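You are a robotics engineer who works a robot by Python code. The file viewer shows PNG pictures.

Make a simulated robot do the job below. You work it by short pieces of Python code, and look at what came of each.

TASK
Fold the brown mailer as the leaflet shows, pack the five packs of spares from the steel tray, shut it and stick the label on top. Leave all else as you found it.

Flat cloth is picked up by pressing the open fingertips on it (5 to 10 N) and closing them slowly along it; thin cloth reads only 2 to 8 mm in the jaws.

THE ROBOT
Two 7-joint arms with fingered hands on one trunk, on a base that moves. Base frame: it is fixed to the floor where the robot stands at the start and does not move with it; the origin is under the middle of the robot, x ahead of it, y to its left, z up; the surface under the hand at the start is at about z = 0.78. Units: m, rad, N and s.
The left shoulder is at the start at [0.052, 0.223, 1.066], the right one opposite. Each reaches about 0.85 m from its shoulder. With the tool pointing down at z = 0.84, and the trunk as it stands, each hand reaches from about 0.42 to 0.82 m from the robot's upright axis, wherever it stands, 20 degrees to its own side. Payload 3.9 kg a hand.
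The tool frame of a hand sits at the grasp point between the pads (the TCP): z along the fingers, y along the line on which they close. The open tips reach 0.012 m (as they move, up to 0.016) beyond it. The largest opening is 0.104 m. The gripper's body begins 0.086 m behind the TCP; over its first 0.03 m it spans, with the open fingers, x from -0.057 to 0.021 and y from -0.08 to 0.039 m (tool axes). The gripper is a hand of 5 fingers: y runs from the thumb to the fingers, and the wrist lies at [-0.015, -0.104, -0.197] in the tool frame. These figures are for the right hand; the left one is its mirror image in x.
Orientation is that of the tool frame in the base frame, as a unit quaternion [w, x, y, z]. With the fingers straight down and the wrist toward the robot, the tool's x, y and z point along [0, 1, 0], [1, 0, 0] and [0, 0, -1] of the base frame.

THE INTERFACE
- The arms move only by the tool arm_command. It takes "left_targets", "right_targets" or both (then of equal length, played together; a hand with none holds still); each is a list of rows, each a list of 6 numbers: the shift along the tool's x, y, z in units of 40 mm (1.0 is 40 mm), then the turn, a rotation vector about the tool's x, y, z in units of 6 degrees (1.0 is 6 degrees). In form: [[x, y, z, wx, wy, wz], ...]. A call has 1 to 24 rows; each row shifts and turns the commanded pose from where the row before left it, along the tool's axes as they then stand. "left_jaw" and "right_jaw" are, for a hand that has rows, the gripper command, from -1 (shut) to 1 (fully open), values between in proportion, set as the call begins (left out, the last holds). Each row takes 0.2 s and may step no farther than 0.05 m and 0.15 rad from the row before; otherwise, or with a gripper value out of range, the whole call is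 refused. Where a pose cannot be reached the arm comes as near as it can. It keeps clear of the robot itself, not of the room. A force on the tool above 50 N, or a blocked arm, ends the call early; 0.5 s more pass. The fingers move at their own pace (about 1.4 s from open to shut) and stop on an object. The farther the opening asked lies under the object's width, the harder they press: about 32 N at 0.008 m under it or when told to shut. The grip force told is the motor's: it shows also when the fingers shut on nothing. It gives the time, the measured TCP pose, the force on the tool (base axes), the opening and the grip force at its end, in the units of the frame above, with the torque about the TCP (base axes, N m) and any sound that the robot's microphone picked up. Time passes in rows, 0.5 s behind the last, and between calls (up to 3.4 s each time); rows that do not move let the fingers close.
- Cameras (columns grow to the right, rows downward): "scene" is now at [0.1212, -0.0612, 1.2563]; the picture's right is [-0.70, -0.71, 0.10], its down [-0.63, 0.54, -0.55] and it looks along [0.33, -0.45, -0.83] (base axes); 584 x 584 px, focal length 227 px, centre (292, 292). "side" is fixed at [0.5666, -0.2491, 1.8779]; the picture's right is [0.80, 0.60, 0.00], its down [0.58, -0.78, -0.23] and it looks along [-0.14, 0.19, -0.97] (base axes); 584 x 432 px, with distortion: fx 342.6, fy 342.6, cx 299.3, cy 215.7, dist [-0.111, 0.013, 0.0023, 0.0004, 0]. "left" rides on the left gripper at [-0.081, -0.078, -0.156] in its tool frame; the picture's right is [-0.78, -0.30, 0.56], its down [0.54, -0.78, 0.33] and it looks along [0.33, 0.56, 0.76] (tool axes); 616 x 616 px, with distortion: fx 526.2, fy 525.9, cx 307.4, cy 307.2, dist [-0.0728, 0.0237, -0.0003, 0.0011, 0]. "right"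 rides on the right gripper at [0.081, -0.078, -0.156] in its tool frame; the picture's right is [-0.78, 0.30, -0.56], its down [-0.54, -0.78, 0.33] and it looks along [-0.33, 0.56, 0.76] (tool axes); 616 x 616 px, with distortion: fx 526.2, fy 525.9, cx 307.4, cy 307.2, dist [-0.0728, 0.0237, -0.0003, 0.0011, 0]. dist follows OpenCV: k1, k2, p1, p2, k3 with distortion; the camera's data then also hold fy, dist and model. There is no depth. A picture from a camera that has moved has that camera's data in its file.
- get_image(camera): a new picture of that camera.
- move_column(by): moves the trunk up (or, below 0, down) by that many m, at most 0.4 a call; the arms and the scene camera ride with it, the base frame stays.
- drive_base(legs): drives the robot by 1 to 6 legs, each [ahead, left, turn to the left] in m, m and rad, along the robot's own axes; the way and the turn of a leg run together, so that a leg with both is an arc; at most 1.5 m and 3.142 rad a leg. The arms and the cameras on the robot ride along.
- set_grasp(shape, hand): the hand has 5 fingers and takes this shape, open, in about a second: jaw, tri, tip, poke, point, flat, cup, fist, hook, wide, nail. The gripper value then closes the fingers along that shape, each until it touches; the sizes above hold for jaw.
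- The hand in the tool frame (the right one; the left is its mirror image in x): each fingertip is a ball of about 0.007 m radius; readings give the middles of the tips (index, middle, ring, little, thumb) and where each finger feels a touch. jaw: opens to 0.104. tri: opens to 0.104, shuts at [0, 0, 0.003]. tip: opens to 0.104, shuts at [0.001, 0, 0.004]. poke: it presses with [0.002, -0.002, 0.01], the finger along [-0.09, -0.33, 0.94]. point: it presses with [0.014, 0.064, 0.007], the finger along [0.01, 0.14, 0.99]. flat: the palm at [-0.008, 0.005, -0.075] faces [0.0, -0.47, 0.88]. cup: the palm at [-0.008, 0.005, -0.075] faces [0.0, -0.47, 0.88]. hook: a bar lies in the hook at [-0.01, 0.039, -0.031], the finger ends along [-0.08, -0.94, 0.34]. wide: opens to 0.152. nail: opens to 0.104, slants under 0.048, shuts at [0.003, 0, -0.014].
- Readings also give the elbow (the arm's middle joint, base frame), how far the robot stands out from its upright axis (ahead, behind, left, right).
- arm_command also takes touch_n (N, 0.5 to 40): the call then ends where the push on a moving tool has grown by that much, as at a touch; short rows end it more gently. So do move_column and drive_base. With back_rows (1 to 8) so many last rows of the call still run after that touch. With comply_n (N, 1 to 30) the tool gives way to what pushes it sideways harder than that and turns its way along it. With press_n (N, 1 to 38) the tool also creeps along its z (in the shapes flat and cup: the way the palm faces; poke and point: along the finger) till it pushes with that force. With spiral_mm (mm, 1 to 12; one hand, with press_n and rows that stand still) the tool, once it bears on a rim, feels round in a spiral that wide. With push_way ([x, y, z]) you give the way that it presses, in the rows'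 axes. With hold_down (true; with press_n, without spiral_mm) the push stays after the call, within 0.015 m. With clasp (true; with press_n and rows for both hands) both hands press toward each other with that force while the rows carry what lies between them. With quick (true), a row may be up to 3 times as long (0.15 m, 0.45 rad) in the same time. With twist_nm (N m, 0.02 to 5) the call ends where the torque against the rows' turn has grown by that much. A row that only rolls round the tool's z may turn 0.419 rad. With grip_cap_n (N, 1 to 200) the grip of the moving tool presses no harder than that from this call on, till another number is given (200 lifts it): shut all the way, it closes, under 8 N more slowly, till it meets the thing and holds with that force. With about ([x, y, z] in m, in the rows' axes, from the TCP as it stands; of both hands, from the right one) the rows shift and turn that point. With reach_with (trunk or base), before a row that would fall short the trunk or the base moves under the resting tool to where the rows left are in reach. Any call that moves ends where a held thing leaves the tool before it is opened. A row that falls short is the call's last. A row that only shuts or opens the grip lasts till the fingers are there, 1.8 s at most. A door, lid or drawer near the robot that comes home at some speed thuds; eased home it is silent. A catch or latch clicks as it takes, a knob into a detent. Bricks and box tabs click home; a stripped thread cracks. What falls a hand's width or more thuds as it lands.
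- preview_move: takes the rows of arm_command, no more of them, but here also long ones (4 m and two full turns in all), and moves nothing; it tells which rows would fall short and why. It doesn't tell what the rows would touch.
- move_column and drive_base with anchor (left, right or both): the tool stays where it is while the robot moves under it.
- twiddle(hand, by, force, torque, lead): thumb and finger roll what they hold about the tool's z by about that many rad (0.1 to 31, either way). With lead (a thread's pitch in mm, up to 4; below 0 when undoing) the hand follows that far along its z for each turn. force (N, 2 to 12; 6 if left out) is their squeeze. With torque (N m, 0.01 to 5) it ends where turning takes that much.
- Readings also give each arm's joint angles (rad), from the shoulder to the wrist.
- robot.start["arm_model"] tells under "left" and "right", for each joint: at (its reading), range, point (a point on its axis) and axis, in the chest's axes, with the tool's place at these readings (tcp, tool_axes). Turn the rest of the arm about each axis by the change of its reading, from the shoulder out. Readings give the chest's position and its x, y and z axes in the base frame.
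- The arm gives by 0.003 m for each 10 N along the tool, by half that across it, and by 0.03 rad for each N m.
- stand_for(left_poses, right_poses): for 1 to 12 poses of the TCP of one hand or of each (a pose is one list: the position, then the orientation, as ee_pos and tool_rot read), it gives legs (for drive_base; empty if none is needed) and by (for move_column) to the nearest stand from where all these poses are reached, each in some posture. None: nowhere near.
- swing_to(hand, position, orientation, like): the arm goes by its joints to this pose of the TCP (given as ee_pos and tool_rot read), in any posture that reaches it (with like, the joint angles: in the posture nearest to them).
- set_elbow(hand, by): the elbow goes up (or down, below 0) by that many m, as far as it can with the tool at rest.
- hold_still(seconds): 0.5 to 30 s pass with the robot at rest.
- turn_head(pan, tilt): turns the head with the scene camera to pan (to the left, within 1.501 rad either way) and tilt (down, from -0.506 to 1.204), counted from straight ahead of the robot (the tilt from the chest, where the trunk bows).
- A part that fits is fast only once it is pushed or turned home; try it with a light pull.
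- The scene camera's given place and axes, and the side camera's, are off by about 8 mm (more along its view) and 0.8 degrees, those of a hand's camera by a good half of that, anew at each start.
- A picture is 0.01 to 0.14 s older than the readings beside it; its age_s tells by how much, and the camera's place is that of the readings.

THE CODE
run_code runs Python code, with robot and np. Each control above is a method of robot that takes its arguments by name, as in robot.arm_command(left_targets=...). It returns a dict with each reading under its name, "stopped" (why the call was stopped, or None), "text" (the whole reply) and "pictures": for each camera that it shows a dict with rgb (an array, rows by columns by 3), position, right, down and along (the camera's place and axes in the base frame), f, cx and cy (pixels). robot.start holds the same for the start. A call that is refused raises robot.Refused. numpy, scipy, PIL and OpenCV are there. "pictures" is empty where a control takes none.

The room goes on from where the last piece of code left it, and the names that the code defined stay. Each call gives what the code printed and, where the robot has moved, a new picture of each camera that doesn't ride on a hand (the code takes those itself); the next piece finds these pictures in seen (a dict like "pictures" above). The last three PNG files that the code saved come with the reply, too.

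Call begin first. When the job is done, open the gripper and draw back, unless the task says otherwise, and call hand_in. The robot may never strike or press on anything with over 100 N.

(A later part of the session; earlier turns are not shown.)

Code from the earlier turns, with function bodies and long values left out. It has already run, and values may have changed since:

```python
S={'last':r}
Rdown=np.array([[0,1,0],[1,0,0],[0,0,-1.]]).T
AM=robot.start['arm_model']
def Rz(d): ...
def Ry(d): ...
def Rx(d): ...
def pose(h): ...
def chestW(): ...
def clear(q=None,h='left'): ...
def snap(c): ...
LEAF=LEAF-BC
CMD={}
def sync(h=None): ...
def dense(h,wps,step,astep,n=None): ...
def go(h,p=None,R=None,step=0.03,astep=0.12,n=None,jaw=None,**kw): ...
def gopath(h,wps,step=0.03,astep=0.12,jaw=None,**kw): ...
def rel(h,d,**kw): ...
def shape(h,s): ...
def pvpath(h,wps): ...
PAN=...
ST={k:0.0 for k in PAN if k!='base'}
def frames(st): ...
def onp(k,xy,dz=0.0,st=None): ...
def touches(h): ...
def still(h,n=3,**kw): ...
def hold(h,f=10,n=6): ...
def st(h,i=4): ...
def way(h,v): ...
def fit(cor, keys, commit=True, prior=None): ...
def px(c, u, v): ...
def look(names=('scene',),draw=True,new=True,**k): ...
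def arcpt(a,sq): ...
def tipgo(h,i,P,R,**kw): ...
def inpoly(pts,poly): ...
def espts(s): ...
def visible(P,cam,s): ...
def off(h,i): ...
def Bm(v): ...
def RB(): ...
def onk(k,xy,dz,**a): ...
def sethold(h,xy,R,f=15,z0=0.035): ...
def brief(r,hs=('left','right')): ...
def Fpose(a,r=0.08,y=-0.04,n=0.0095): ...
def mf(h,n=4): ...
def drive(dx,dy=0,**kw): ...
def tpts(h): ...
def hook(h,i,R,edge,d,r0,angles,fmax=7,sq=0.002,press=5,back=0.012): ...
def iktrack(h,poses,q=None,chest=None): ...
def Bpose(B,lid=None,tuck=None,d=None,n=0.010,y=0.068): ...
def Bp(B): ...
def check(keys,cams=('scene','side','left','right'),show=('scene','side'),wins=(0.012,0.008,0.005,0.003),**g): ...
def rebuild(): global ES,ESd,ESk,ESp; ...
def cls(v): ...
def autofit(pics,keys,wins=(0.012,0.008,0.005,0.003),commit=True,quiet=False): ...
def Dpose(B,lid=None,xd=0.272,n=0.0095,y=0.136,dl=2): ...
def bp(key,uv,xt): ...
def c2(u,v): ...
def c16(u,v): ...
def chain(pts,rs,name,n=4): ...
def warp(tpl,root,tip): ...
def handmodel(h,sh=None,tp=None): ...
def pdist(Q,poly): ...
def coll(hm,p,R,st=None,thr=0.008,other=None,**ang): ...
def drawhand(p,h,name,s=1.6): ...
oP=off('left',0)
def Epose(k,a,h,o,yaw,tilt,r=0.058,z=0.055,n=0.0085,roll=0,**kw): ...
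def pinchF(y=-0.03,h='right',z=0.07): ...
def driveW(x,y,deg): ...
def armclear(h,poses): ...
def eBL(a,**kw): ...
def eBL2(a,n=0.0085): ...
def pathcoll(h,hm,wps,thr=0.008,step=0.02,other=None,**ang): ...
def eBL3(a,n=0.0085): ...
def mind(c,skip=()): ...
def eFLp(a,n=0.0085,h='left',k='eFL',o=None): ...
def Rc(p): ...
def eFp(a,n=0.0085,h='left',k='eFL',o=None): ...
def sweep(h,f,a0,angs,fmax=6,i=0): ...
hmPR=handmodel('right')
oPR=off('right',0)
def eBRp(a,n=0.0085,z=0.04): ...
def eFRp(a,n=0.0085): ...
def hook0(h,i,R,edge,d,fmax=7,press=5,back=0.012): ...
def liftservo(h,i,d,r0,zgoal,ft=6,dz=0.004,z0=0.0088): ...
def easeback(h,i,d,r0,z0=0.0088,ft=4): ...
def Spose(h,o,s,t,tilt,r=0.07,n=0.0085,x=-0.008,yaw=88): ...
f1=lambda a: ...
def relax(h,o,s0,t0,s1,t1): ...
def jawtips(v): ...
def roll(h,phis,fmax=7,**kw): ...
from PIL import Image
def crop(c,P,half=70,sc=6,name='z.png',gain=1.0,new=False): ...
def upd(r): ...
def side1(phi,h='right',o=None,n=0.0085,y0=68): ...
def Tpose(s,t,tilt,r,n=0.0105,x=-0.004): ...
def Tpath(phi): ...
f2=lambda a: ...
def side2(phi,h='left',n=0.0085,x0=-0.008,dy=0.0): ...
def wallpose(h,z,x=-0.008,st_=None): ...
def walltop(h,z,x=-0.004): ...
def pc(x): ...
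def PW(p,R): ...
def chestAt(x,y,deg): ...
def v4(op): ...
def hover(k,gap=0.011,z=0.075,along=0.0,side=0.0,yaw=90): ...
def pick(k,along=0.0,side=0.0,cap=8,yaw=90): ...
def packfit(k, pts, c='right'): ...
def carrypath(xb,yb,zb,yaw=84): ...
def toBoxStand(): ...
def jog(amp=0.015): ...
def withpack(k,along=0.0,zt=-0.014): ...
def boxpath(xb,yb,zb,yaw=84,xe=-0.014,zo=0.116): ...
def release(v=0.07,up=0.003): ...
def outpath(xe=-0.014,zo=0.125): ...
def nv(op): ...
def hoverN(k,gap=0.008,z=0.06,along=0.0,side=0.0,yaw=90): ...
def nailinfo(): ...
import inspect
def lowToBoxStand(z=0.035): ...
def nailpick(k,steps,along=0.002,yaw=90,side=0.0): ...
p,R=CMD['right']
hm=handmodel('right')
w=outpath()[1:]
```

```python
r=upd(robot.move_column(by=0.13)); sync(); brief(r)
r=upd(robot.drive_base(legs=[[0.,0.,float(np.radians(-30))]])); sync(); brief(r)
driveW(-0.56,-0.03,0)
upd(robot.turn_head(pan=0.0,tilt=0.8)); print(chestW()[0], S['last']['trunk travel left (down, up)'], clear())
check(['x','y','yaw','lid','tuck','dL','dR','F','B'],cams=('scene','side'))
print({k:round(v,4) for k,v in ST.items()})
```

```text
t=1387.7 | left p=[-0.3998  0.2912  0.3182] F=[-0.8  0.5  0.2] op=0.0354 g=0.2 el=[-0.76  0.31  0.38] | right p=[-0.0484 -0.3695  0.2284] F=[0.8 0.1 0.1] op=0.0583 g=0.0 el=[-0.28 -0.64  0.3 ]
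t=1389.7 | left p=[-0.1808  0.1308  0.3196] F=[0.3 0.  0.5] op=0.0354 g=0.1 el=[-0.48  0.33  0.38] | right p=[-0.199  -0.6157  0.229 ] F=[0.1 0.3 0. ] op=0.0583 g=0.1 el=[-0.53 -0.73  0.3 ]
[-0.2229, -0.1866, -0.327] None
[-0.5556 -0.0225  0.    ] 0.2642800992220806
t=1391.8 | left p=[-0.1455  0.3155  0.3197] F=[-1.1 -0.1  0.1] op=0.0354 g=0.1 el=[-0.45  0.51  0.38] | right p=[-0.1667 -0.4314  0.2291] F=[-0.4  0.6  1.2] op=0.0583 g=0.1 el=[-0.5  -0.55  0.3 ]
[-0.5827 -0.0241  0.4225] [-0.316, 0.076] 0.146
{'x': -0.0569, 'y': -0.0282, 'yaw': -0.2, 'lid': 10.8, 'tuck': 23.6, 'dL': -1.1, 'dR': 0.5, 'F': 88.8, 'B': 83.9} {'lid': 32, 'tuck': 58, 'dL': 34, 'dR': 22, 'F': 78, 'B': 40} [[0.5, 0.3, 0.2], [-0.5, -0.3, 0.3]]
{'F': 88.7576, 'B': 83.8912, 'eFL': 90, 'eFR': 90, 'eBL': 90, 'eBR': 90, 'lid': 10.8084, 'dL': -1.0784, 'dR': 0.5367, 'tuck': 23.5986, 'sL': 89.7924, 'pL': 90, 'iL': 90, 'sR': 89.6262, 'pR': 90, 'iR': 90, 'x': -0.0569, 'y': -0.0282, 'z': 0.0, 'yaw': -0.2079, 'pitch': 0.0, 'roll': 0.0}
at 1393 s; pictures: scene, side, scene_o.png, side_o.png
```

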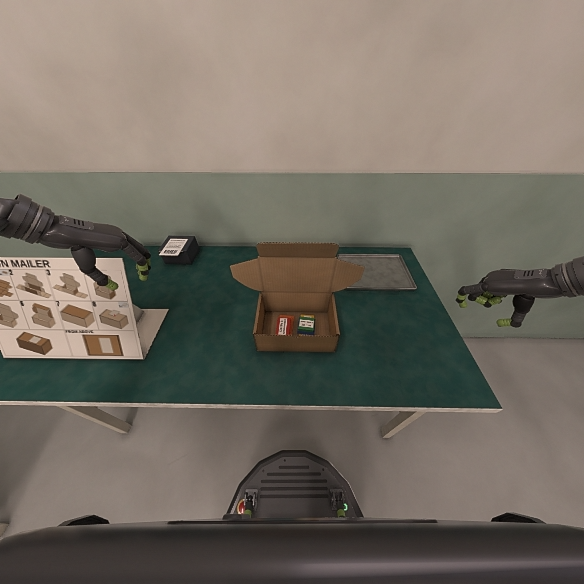

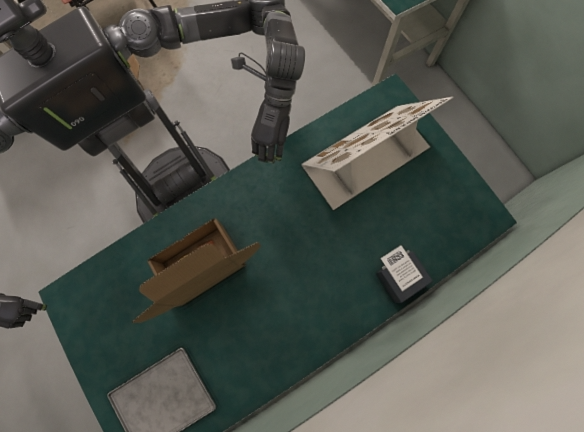

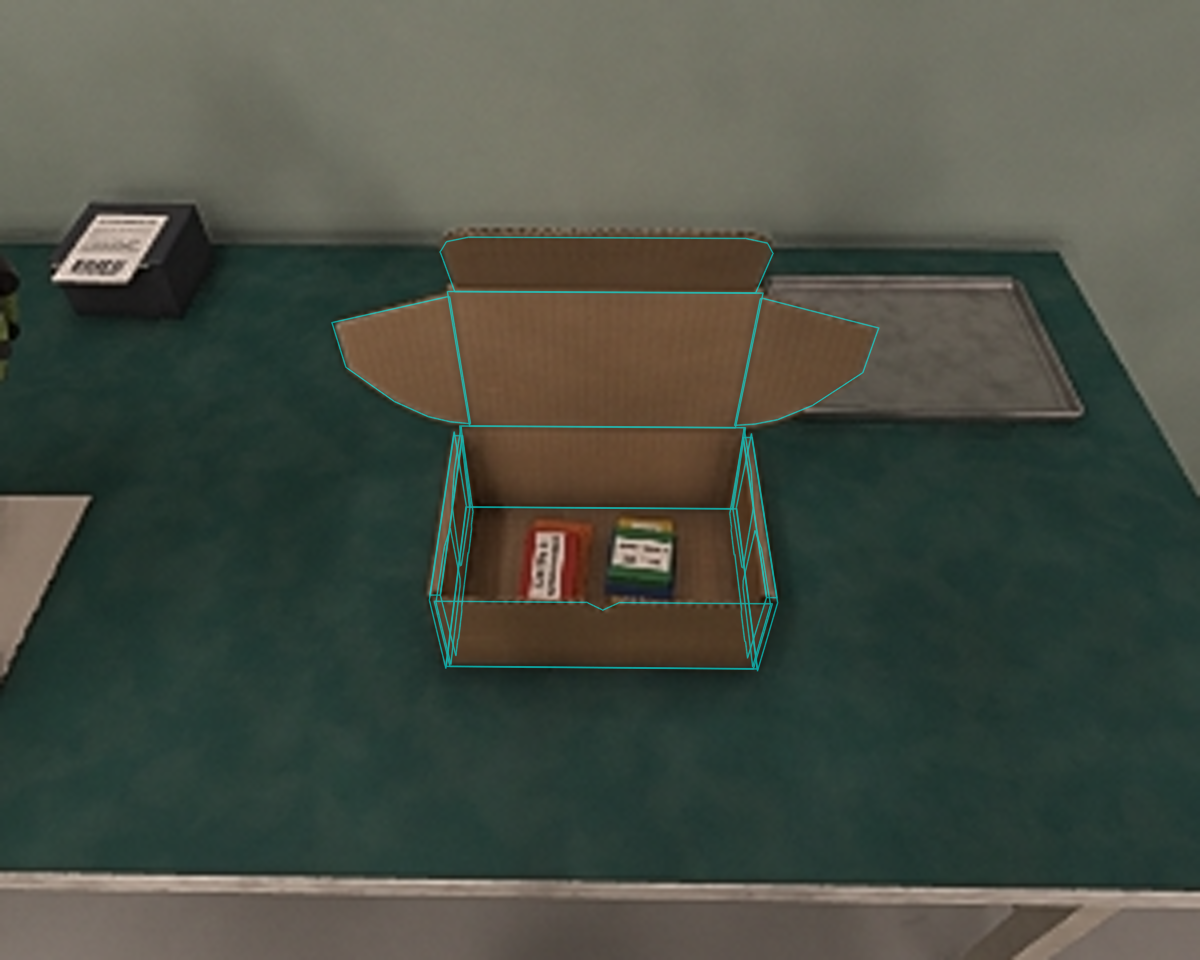

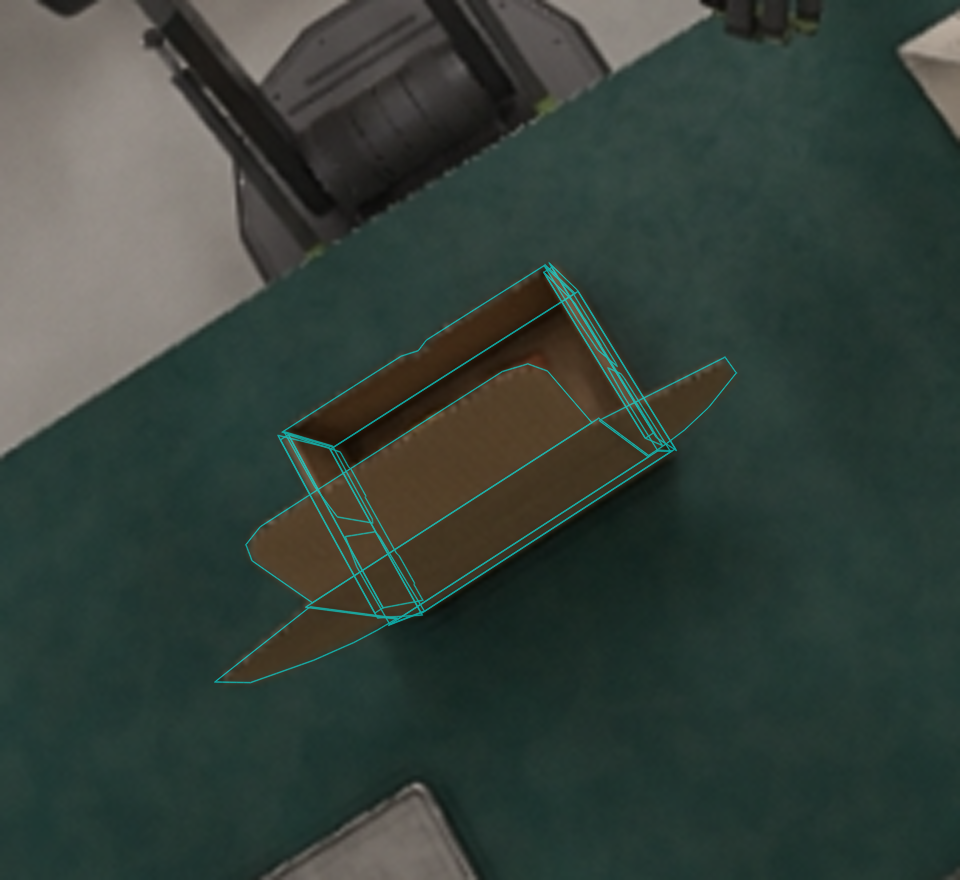

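```python
ST.update(F=87.3,B=86.3,lid=8.0,tuck=23.3,dL=0,dR=0,x=-0.0555,yaw=-0.4)
def tuckpose(d=0.035,y=0.02,back=0.0,**a):
    s=dict(ST); s.update(a); R,t=frames(s)['tuck']
    Rt=np.c_[R[:,1],-R[:,2],-R[:,0]]
    return onp('tuck',(0.317+d+back,y),0,s),Rt
def flappose(k,a,yaw,tilt=0,roll=0,r=0.068,s=0.095,n=0.0085,**kw):
    sy=1 if k=='dL' else -1; o=oP if k=='dL' else oPR
    R=RB()@Rz(yaw)@Ry(tilt)@Rx(roll)@Rdown
    return onk(k,(0.17+s,sy*(0.106+r)),-n,**{k:a},**kw)-R@o,R
hmJL=handmodel('left'); pL,RL=tuckpose()
print(pL,RL.round(2)); print(coll(hmJL,pL,RL,thr=0.012))
for a in (0,30,60,90,110,130):
    for yaw in (0,30,60,90):
        for tilt in (0,-20):
            p,R=flappose('dR',a,yaw,tilt)
            c=[x for x in coll(hmPR,p,R,thr=0.012,other=(hmJL,pL,RL),dR=a) if not(x[0]=='dR' and x[1]=='index' and x[2]>-1)]
            print(a,yaw,tilt,c)
```

```text
[-0.0001 -0.0086  0.2724] [[ 0.01  0.89  0.46]
 [ 1.   -0.01 -0.  ]
 [ 0.    0.46 -0.89]]
[]
0 0 0 [('dR', 'index', -3.8), ('dR', 'index_tip', -0.0), ('OTHER cam', 'cam', np.float64(5.8))]
0 0 -20 [('dR', 'index', -9.2), ('dR', 'index_tip', -0.0)]
0 30 0 [('dR', 'index', -2.0), ('dR', 'index_tip', -0.0)]
0 30 -20 [('dR', 'index', -7.9), ('dR', 'index_tip', -0.0)]
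0 60 0 [('dR', 'index_tip', -0.0), ('dR', 'thumb', 10.4), ('dR', 'thumb_tip', 6.2)]
0 60 -20 [('dR', 'index', -4.1), ('dR', 'index_tip', -0.0), ('dR', 'thumb_tip', 11.2)]
0 90 0 [('dR', 'index_tip', 0.0), ('dR', 'thumb_tip', 8.3)]
0 90 -20 [('dR', 'index_tip', 0.0)]
30 0 0 [('dR', 'index', -2.3), ('dR', 'index_tip', -0.0), ('OTHER cam', 'cam', np.float64(-7.5))]
30 0 -20 [('dR', 'index', -7.8), ('dR', 'index_tip', -0.0)]
30 30 0 [('dR', 'index_tip', -0.0), ('dR', 'thumb', 10.4), ('dR', 'thumb_tip', 6.3)]
30 30 -20 [('dR', 'index', -4.2), ('dR', 'index_tip', -0.0), ('dR', 'thumb_tip', 10.8)]
30 60 0 [('dR', 'index_tip', -0.0), ('dR', 'thumb_tip', 7.9)]
30 60 -20 [('dR', 'index_tip', -0.0)]
30 90 0 [('dR', 'index_tip', 0.0)]
30 90 -20 [('dR', 'index_tip', -0.0)]
60 0 0 [('dR', 'index_tip', -0.0), ('dR', 'thumb', 10.6), ('dR', 'thumb_tip', 6.6), ('OTHER cam', 'cam', np.float64(-5.6))]
60 0 -20 [('dR', 'index', -4.8), ('dR', 'index_tip', -0.0), ('dR', 'thumb_tip', 10.9)]
60 30 0 [('dR', 'index_tip', -0.0), ('dR', 'thumb', 12.0), ('dR', 'thumb_tip', 7.4)]
60 30 -20 [('dR', 'index_tip', -0.0)]
60 60 0 [('dR', 'index_tip', -0.0)]
60 60 -20 [('dR', 'index_tip', -0.0)]
60 90 0 [('dR', 'index_tip', 0.0)]
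60 90 -20 [('dR', 'index_tip', -0.0)]
90 0 0 [('dR', 'index_tip', -0.0), ('dR', 'thumb', 11.6), ('dR', 'thumb_tip', 7.0), ('OTHER cam', 'cam', np.float64(9.5))]
90 0 -20 [('dR', 'index_tip', 0.0), ('dR', 'thumb_tip', 11.9)]
90 30 0 [('dR', 'index_tip', 0.0)]
90 30 -20 [('dR', 'index_tip', 0.0)]
90 60 0 [('dR', 'index_tip', 0.0)]
90 60 -20 [('dR', 'index_tip', 0.0)]
90 90 0 [('dR', 'index_tip', 0.0)]
90 90 -20 [('dR', 'index_tip', 0.0)]
110 0 0 [('dR', 'index_tip', 0.0), ('OTHER wrist_tip', 'cam', np.float64(-6.5))]
110 0 -20 [('dR', 'index_tip', 0.0)]
110 30 0 [('dR', 'index_tip', 0.0)]
110 30 -20 [('dR', 'index_tip', 0.0)]
110 60 0 [('dR', 'index_tip', 0.0)]
110 60 -20 [('dR', 'index_tip', 0.0)]
110 90 0 [('dR', 'index_tip', 0.0)]
110 90 -20 [('dR', 'index_tip', 0.0)]
130 0 0 [('dR', 'index_tip', 0.0), ('OTHER wrist_tip', 'cam', np.float64(-22.6))]
130 0 -20 [('dR', 'index_tip', 0.0)]
130 30 0 [('dR', 'index_tip', 0.0), ('OTHER cam', 'cam', np.float64(10.8))]
130 30 -20 [('dR', 'index_tip', 0.0)]
130 60 0 [('dR', 'index_tip', 0.0)]
130 60 -20 [('dR', 'index_tip', 0.0)]
130 90 0 [('lid', 'little', -0.3), ('lid', 'ring', 0.5), ('dR', 'index', -1.1), ('dR', 'index_tip', 0.0), ('dR', 'little', 1.2), ('dR', 'middle', 9.7), ('dR', 'ring', 2.3), ('tuck', 'little', 4.2), ('tuck', 'middle', 4.6), ('tuck', 'palm', -1.3), ('tuck', 'ring', -9.1)]
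130 90 -20 [('dR', 'index_tip', 0.0)]
at 1393 s; pictures: none, as the robot has not moved
```

```python
pA,RA=tuckpose(back=0.085); print(pA)
sync(); w=[((-0.13,0.2,0.37),Rz(-40)@Ry(-12)@Rdown),(pA,RA)]
print(pathcoll('left',hmJL,w+[(pL,RL)],thr=0.012)); pvpath('left',w+[(pL,RL)])
iktrack('left',dense('left',w+[(pL,RL)],0.08,0.3))
fR=lambda a: flappose('dR',a,np.interp(a,[0,130],[75,62]),-15)
p0,R0=fR(-14)
wr=[((-0.05,-0.36,0.27),Rz(70)@Ry(-15)@Rdown),(p0+[0.0,-0.06,0.05],R0),(p0,R0)]
pvpath('right',wr+[fR(a) for a in (30,60,90,130)])
_=iktrack('right',dense('right',wr+[fR(a) for a in (30,60,90,130)],0.08,0.3))
```

```text
[-0.0394 -0.0083  0.3477]
{}
every row is in reach
[-0.137  0.257  0.345] [ 1.12  1.22 -0.62  1.96  1.71 -1.34 -0.14] err 0.0000 margin 0.55 elbow [-0.43  0.51  0.38] wrist [-0.21  0.36  0.53]
[-0.13  0.2   0.37] [ 1.19  1.13 -0.65  2.09  1.53 -1.3   0.19] err 0.0000 margin 0.43 elbow [-0.4   0.49  0.38] wrist [-0.23  0.3   0.54]
[-0.1    0.131  0.363] [ 1.27  0.91 -0.81  2.19  1.08 -1.36  0.65] err 0.0001 margin 0.32 elbow [-0.34  0.45  0.37] wrist [-0.24  0.21  0.52]
[-0.07   0.061  0.355] [ 1.33  0.62 -0.99  2.16  0.66 -1.57  0.99] err 0.0001 margin 0.35 elbow [-0.28  0.38  0.36] wrist [-0.23  0.11  0.5 ]
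[-0.039 -0.008  0.348] [ 1.37  0.32 -1.16  1.98  0.34 -1.76  1.22] err 0.0000 margin 0.25 elbow [-0.24  0.29  0.36] wrist [-0.22  0.01  0.47]
[-0.02  -0.008  0.31 ] [ 1.31  0.33 -1.21  1.93  0.27 -1.65  1.24] err 0.0001 margin 0.35 elbow [-0.24  0.29  0.34] wrist [-0.2   0.01  0.44]
[-0.    -0.009  0.272] [ 1.25  0.34 -1.25  1.85  0.2  -1.55  1.26] err 0.0001 margin 0.46 elbow [-0.25  0.29  0.32] wrist [-0.18  0.01  0.4 ]
every row is in reach
[-0.108 -0.397  0.25 ] [ 0.62  1.07 -0.16  1.59  1.72 -1.52 -0.78] err 0.0002 margin 0.49 elbow [-0.43 -0.53  0.3 ] wrist [-0.16 -0.52  0.43]
[-0.05 -0.36  0.27] [ 0.91  0.86 -0.3   1.3   1.73 -1.63 -0.98] err 0.0001 margin 0.37 elbow [-0.36 -0.49  0.3 ] wrist [-0.09 -0.51  0.43]
[-0.005 -0.341  0.248] [ 1.04  0.73 -0.39  1.07  1.65 -1.64 -1.12] err 0.0001 margin 0.37 elbow [-0.32 -0.46  0.31] wrist [-0.04 -0.49  0.41]
[ 0.04  -0.322  0.225] [ 1.19  0.58 -0.47  0.73  1.58 -1.63 -1.31] err 0.0001 margin 0.38 elbow [-0.28 -0.41  0.33] wrist [ 0.01 -0.47  0.39]
[ 0.04  -0.262  0.175] [ 1.05  0.52 -0.48  0.88  1.56 -1.5  -1.24] err 0.0000 margin 0.51 elbow [-0.28 -0.4   0.29] wrist [ 0.01 -0.41  0.34]
[-0.014 -0.26   0.171] [ 0.83  0.66 -0.41  1.28  1.59 -1.43 -1.03] err 0.0001 margin 0.58 elbow [-0.34 -0.44  0.25] wrist [-0.05 -0.41  0.33]
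[-0.045 -0.238  0.169] [ 0.7   0.71 -0.39  1.52  1.56 -1.34 -0.86] err 0.0001 margin 0.67 elbow [-0.37 -0.45  0.24] wrist [-0.09 -0.39  0.33]
[-0.061 -0.204  0.168] [ 0.65  0.7  -0.41  1.67  1.47 -1.26 -0.7 ] err 0.0002 margin 0.75 elbow [-0.38 -0.45  0.23] wrist [-0.11 -0.35  0.33]
[-0.055 -0.158  0.169] [ 0.68  0.63 -0.49  1.72  1.32 -1.2  -0.52] err 0.0002 margin 0.79 elbow [-0.36 -0.43  0.22] wrist [-0.11 -0.3   0.33]
at 1393 s; pictures: scene, side
```

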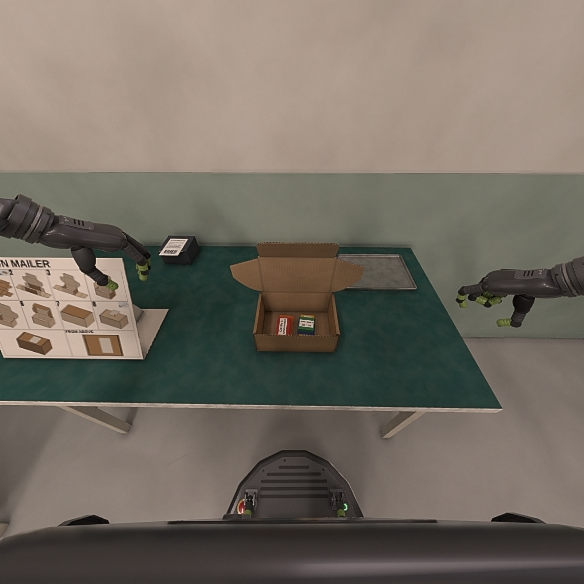

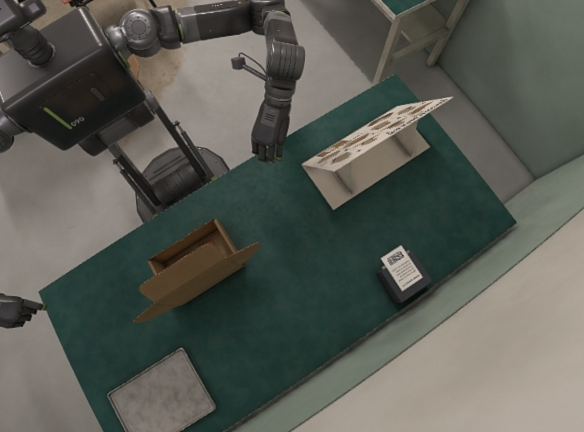

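```python
sync(); gopath('left',w,step=0.03,quiet=True); print(S['bad'])
shape('right','point'); sync(); gopath('right',wr[:1],quiet=True); sync()
print(np.array(S['last']['right_fingertips']).round(4))
check(['x','y','yaw','lid','tuck','dL','dR','F','B'],cams=('side','left','right'),show=('left','right','side'))
```

```text
False
[[ 0.0135  0.063  -0.0001]
 [-0.0097 -0.0074 -0.0568]
 [-0.0247 -0.01   -0.0626]
 [-0.0369 -0.0101 -0.0667]
 [ 0.0167  0.0313 -0.0275]]
{'x': -0.0563, 'y': -0.028, 'yaw': -0.4, 'lid': 6.8, 'tuck': 23.4, 'dL': 0.4, 'dR': -1.5, 'F': 88.5, 'B': 86.3} {'lid': 42, 'tuck': 78, 'dL': 30, 'dR': 22, 'F': 61, 'B': 36} [[-0.4, -0.4, 0.3], [0.7, -0.1, 0.8], [-0.3, 0.5, 1.0]]
at 1400 s; pictures: scene, side, left_o.png, right_o.png, side_o.png
```

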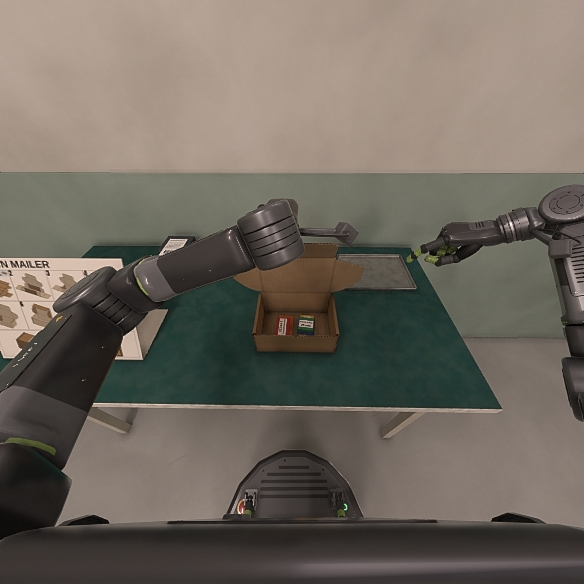

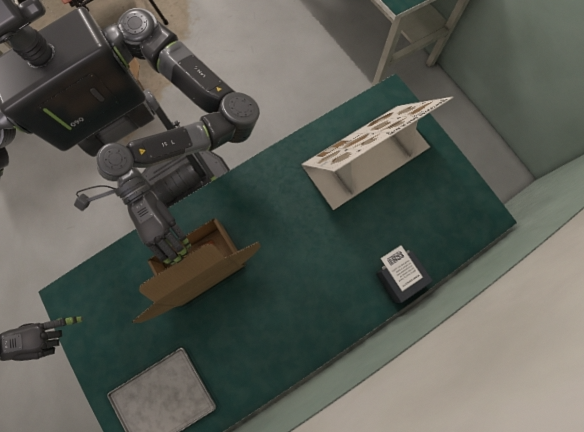

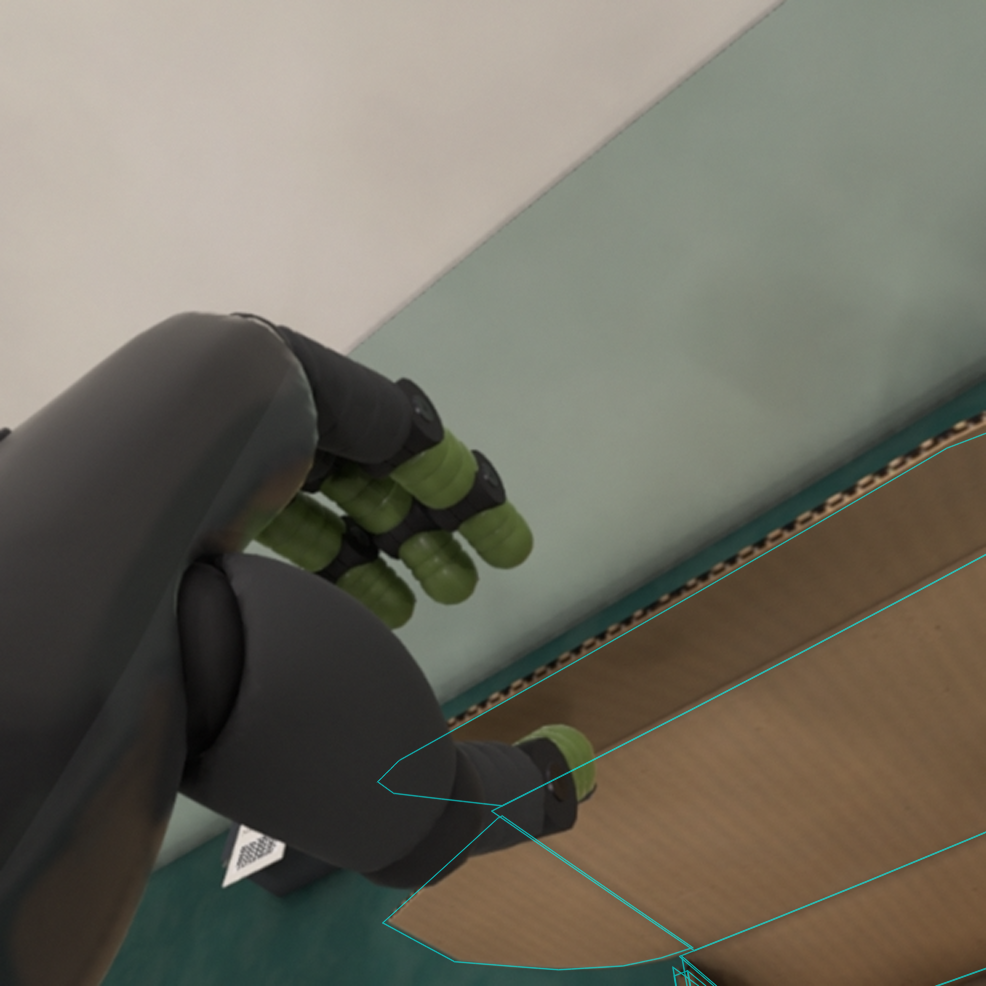

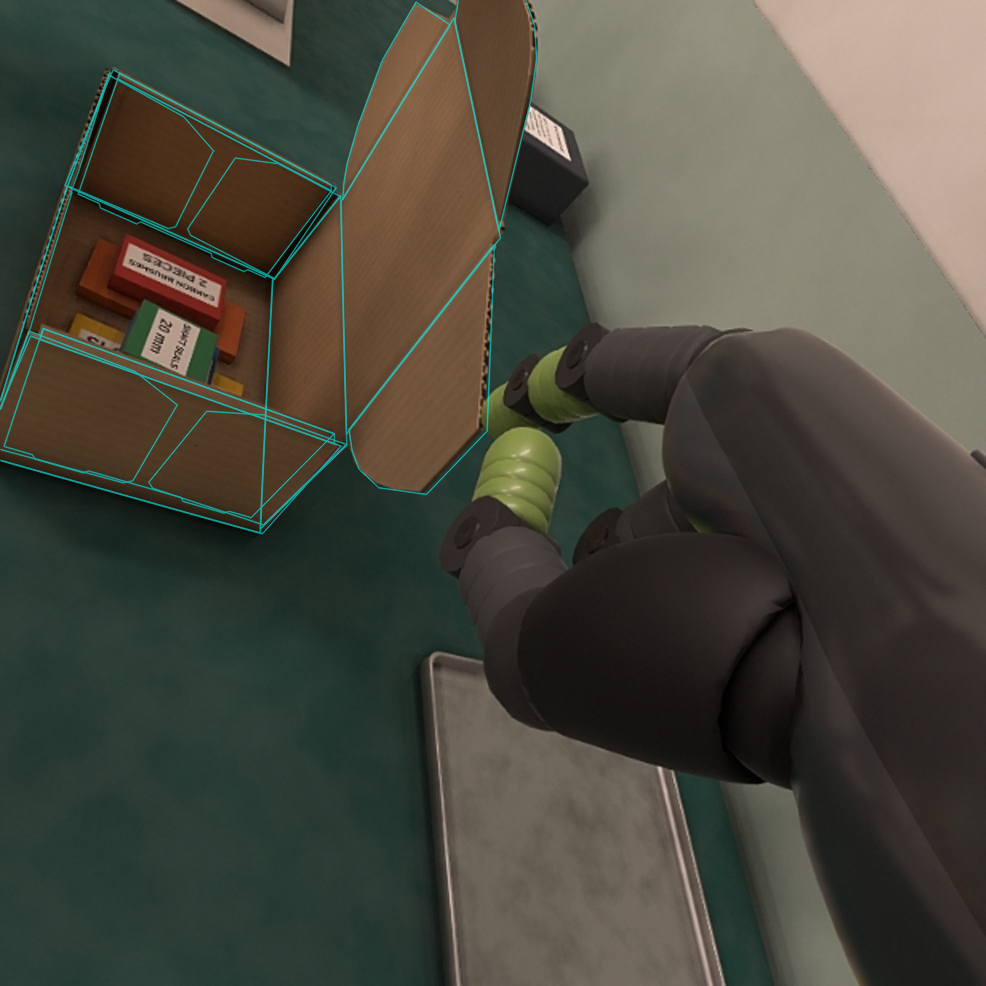

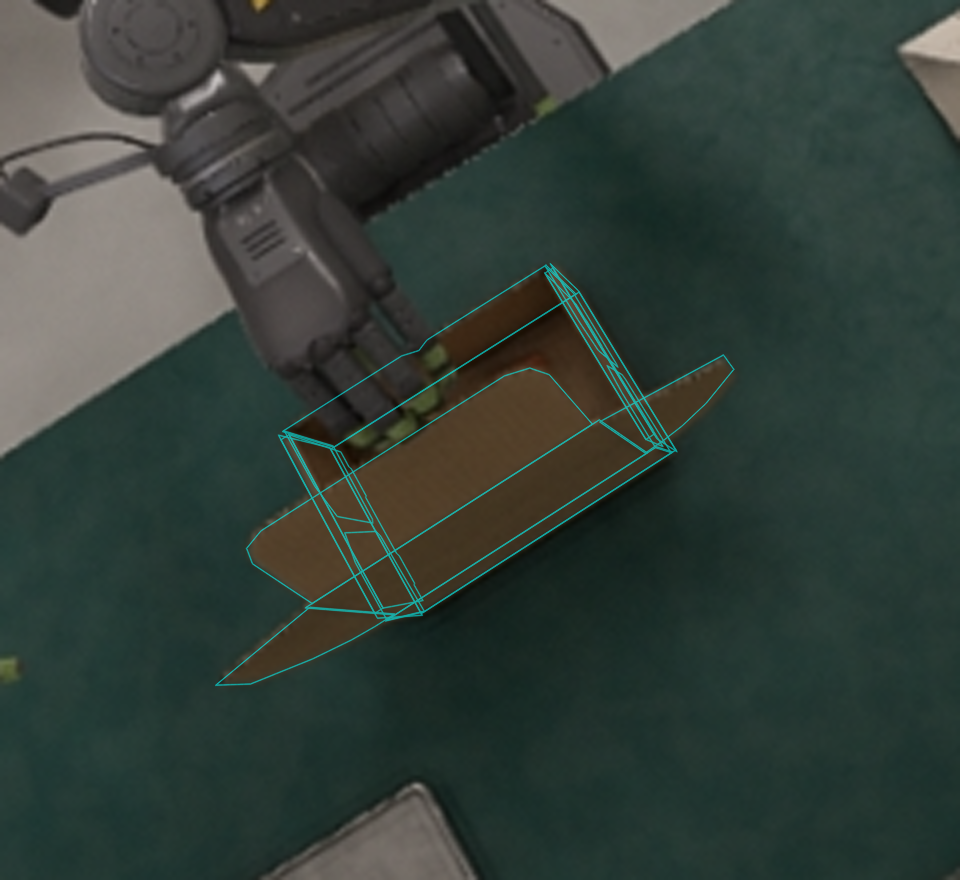

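```python
pL,RL=tuckpose(d=0.035,y=0.0)
sync(); gopath('left',[tuckpose(d=0.035,y=0.0,back=0.06),(pL,RL)],step=0.012,quiet=True); st('left',4)
still('left',7,jl=-1,grip_cap_n=18,quiet=True); st('left',4); print(S['last']['left_opening'],S['last']['left_finger_force'])
gopath('left',[tuckpose(d=0.035,y=0.0,lid=ST['lid']-2.5),tuckpose(d=0.035,y=0.0,lid=ST['lid']-5)],step=0.004,quiet=True); ST['lid']-=5; st('left',4)
check(['x','y','yaw','lid','tuck','dL','dR','B'],cams=('side','right'),show=('right',))
```

```text
left tcp [ 0.0039 -0.026   0.2757] tip [-0.0188 -0.0253  0.2605] F [ 0.2  0.3 -0.3] None | other F [ 0.2 -0.  -0.3]
left tcp [ 0.0039 -0.026   0.2759] tip [-0.0025 -0.0255  0.2694] F [-0.9  0.8 -0.4] left_touch: [[-0.0056, 0.0001, 0.0038], [0.0105, -0.0003, 0.0042], [0.0276, -0.0001, 0.0012], [0.0424, -0.0013, -0.0122], [0.0, -0.0031, 0.0027]] | other F [-0.3  0.1  0. ]
0.0002 17.9
left tcp [ 0.0193 -0.0253  0.2766] tip [ 0.0124 -0.0248  0.2707] F [-0.5 -0.3 -0.4] left_touch: [[-0.0054, 0.0001, 0.0044], [0.0108, -0.0012, 0.0044], [0.0278, -0.0005, 0.0005], [0.0426, -0.0007, -0.0117], [-0.0001, -0.004, 0.0022]] | other F [-0.4 -0.1 -1.3]
{'x': -0.0562, 'y': -0.0285, 'yaw': 0.1, 'lid': 4.8, 'tuck': 24.1, 'dL': -1.1, 'dR': -0.0, 'B': 85.2} {'lid': 27, 'tuck': 40, 'dL': 17, 'dR': 23, 'B': 37} [[0.1, -0.4, 0.2], [-0.1, 0.4, 1.6]]
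at 1407 s; pictures: scene, side, right_o.png
```

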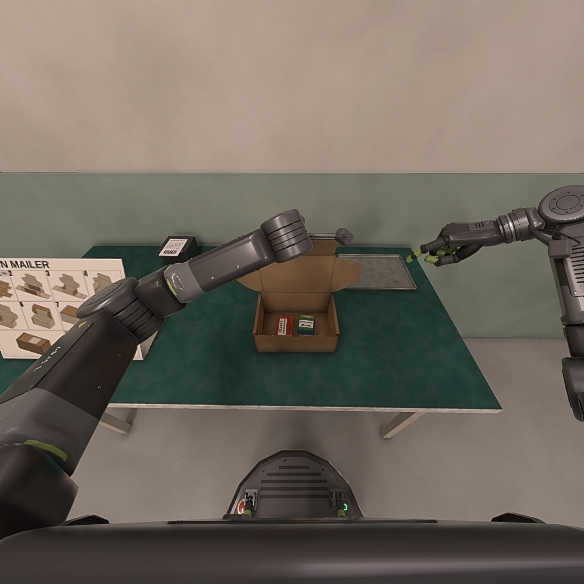

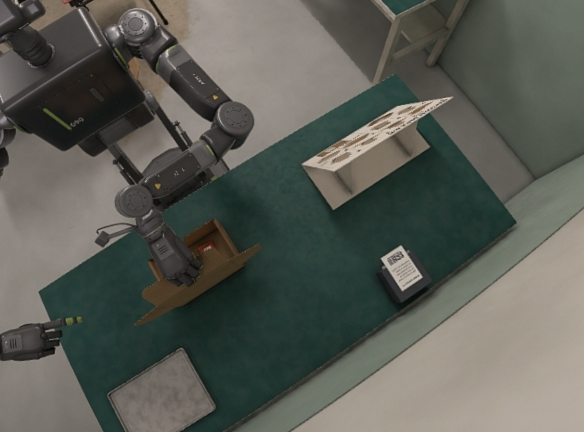

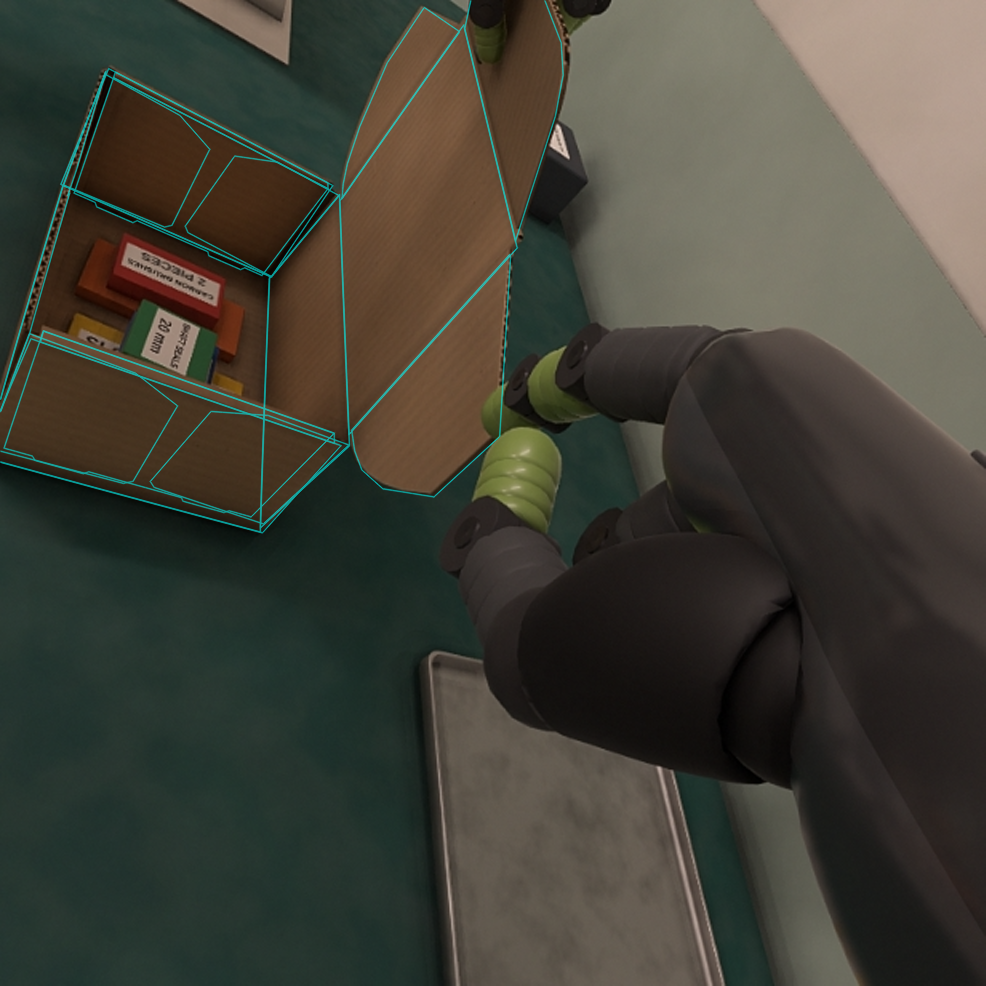

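```python
ST.update(yaw=-0.3,B=85.8,lid=4.0)
rel('left',(0,0,-0.0015),quiet=True); st('left',4)
hmJL=handmodel('left')
p0,R0=fR(-14); wr=[(p0+[0.0,-0.06,0.05],R0),(p0,R0)]
print(pathcoll('right',hmPR,wr,other=(hmJL,*pose('left'))))
for a in (30,60,90,110,130): print(a,coll(hmPR,*fR(a),thr=0.01,other=(hmJL,*pose('left')),dR=a))
sync('right'); gopath('right',wr,step=0.02,quiet=True)
a=sweep('right',fR,-14,[0,15,30,45,60],fmax=6)
check(['x','y','yaw','lid','tuck','dR','B'],cams=('side','right','scene'),show=('right','side'),dR=a)
```

```text
left tcp [ 0.0194 -0.0253  0.2765] tip [ 0.0125 -0.0248  0.2706] F [-1.4  1.1  1.8] left_touch: [[-0.0064, 0.0005, 0.0048], [0.0111, -0.0008, 0.0048], [0.0272, -0.0006, 0.0008], [0.0426, -0.0019, -0.0121], [-0.0001, -0.0036, 0.0026]] | other F [-0.5  0.2  0.2]
{('dR', 'thumb_tip'): 7.9}
30 [('dR', 'index', 0.3), ('dR', 'index_tip', -0.0)]
60 [('dR', 'index', 0.7), ('dR', 'index_tip', -0.0)]
90 [('dR', 'index', 1.0), ('dR', 'index_tip', 0.0)]
110 [('dR', 'index', 1.0), ('dR', 'index_tip', 0.0)]
130 [('dR', 'index', 0.9), ('dR', 'index_tip', 0.0)]
0 right tcp [ 0.0307 -0.265   0.1735] tip [ 0.0343 -0.203   0.1896] F [ 1.   0.  -0.3] right_touch: [[0.0198, 0.057, -0.0245], -, -, -, -] | other F [-1.1  1.2  1.6]
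15 right tcp [ 0.0099 -0.261   0.1766] tip [ 0.0154 -0.1992  0.1927] F [1.6 0.  0.1] right_touch: [[0.0197, 0.0605, -0.0188], -, -, -, -] | other F [-1.3  1.1  2.4]
30 right tcp [-0.009  -0.2587  0.1767] tip [-0.0028 -0.1985  0.1932] F [2.2 0.1 0. ] right_touch: [[0.0191, 0.065, 0.0015], -, -, -, -] | other F [-1.4  0.4  2.6]
45 right tcp [-0.0254 -0.2497  0.1744] tip [-0.0181 -0.1898  0.1906] F [ 1.  -1.4  0.3] right_touch: [[0.0192, 0.0662, 0.0061], -, -, -, -] | other F [-0.9  0.8  3.6]
60 right tcp [-0.0395 -0.2378  0.1748] tip [-0.0304 -0.1757  0.1931] F [ 0.8 -1.8  0. ] right_touch: [[0.019, 0.0696, 0.0048], -, -, -, -] | other F [-0.9  0.8  2.5]
{'x': -0.055, 'y': -0.0285, 'yaw': 0.4, 'lid': 5.3, 'tuck': 22.1, 'dR': 65.3, 'B': 85.2} {'lid': 61, 'tuck': 43, 'dR': 57, 'B': 46} [[-0.9, -0.3, 0.3], [0.4, -0.7, 1.7], [0.4, 1.0, 0.0]]
at 1416 s; pictures: scene, side, right_o.png, side_o.png
```

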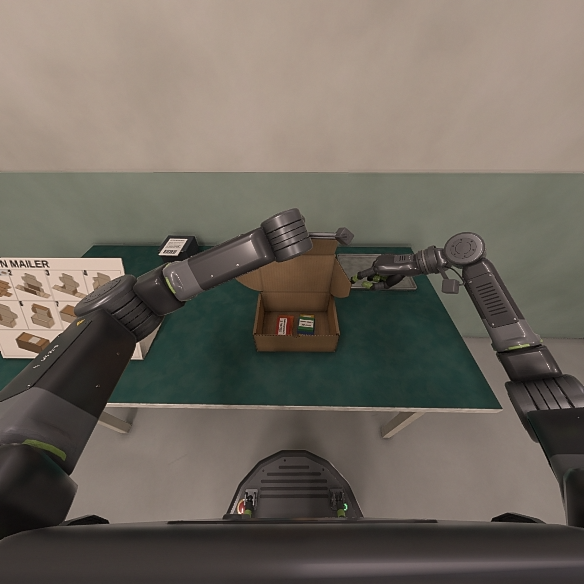

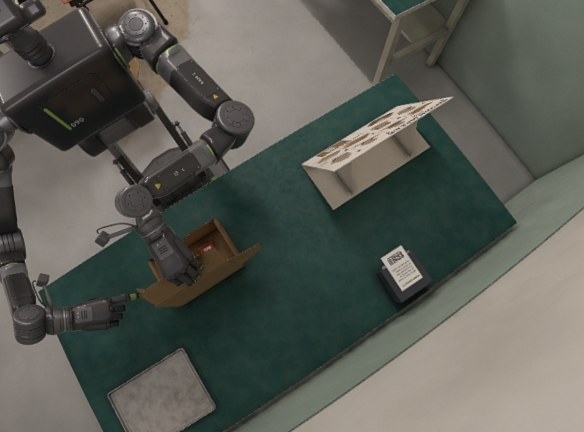

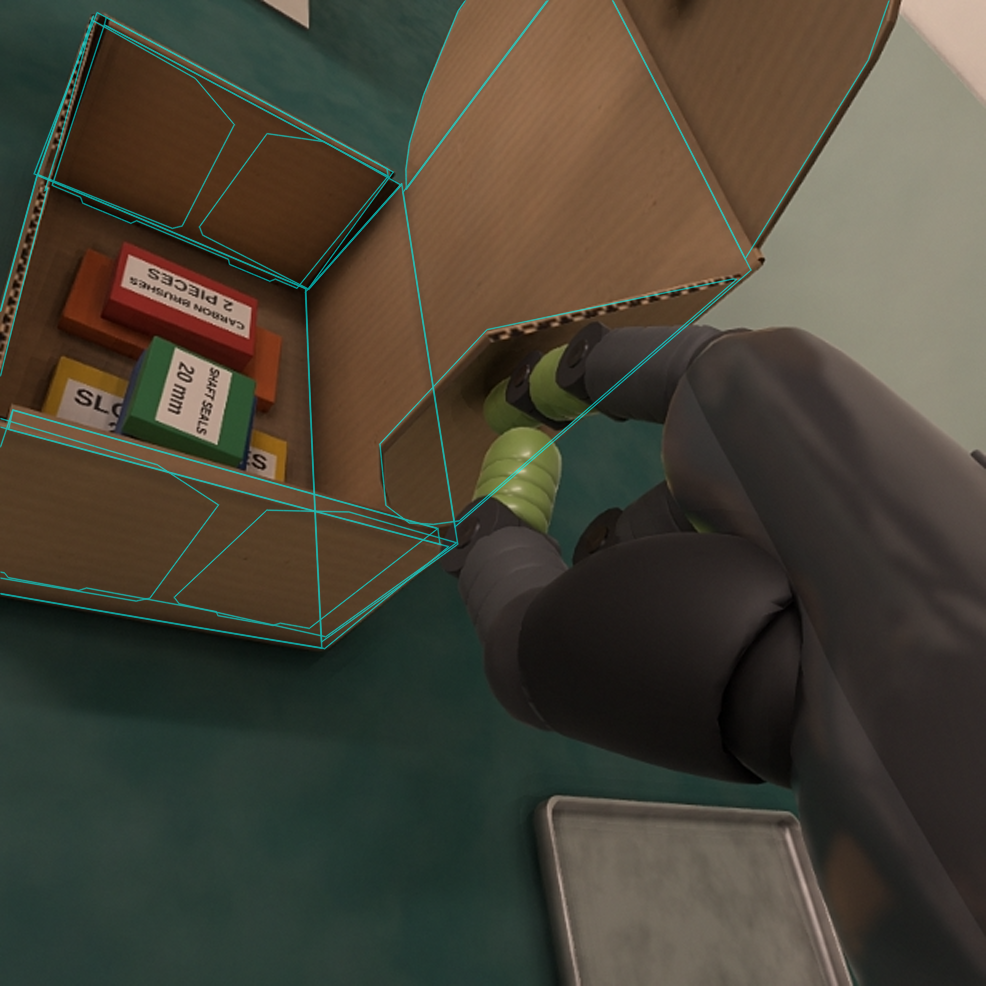

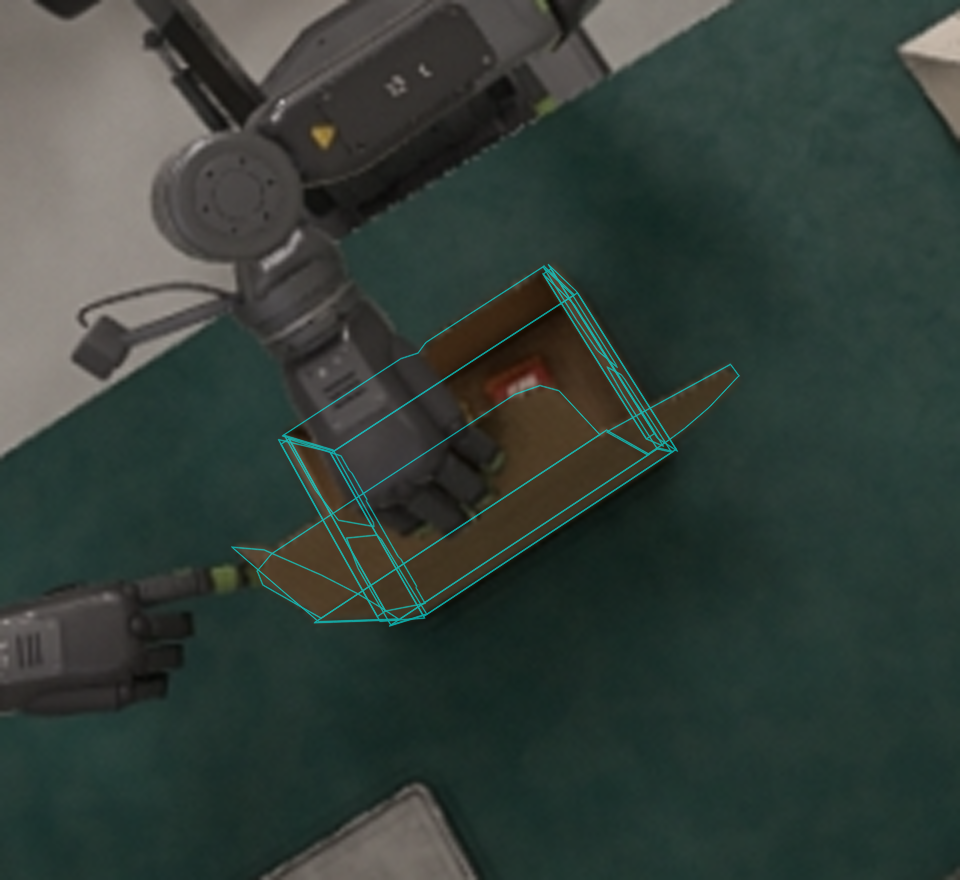

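```python
ST.update(yaw=-0.1,B=85.6,lid=4.5)
a=sweep('right',fR,60,[75,90,105,117],fmax=6)
check(['dR'],cams=('right','scene'),show=('right',),dR=a+4); amax=ST['dR']
import shutil; shutil.copy('right_o.png','a.png')
a=sweep('right',fR,a,[95,75,62],fmax=6)
check(['dR'],cams=('right','side'),show=('right',),dR=82,wins=(0.015,0.012,0.008,0.005,0.003))
```

```text
75 right tcp [-0.0493 -0.2199  0.1735] tip [-0.039  -0.1599  0.1887] F [ 0.4 -0.5 -0.4] right_touch: [[0.0187, 0.0674, 0.0058], -, -, -, -] | other F [-1.5  0.6  1.3]
90 right tcp [-0.0534 -0.2021  0.1738] tip [-0.0413 -0.1408  0.1891] F [-1.1 -0.7 -0.4] right_touch: [[0.0186, 0.0689, 0.0054], -, -, -, -] | other F [-0.4 -0.7  2.5]
105 right tcp [-0.0548 -0.1849  0.1743] tip [-0.0409 -0.1251  0.1904] F [ 0.8 -1.7 -0.3] right_touch: [[0.0175, 0.0667, 0.0051], -, -, -, -] | other F [-1.   0.7  1.9]
117 right tcp [-0.0526 -0.1699  0.1745] tip [-0.0381 -0.1105  0.1898] F [-0.2 -2.   0.4] right_touch: [[0.01, 0.068, 0.0067], -, -, -, -] | other F [0.1 1.5 2. ]
{'dR': 115.9} {'dR': 20} [[-0.5, 0.1, 2.1], [0.3, 0.4, 0.3]]
95 right tcp [-0.0535 -0.1966  0.1739] tip [-0.0406 -0.1349  0.1916] F [-0.1 -0.3 -0.2] right_touch: [[0.0196, 0.0705, 0.0054], -, -, -, -] | other F [-0.7  0.9  2. ]
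75 right tcp [-0.0474 -0.2206  0.175 ] tip [-0.0369 -0.1592  0.1919] F [-0.3  0.1  0. ] None | other F [-0.5  1.   1.7]
62 right tcp [-0.039  -0.2343  0.1747] tip [-0.03   -0.1725  0.1911] F [-0.   0.6  0.1] None | other F [-0.7  0.4  1.9]
{'dR': 77.6} {'dR': 36} [[0.1, -0.1, 1.9], [-0.5, -0.3, 0.3]]
at 1425 s; pictures: scene, side, a.png, right_o.png
```

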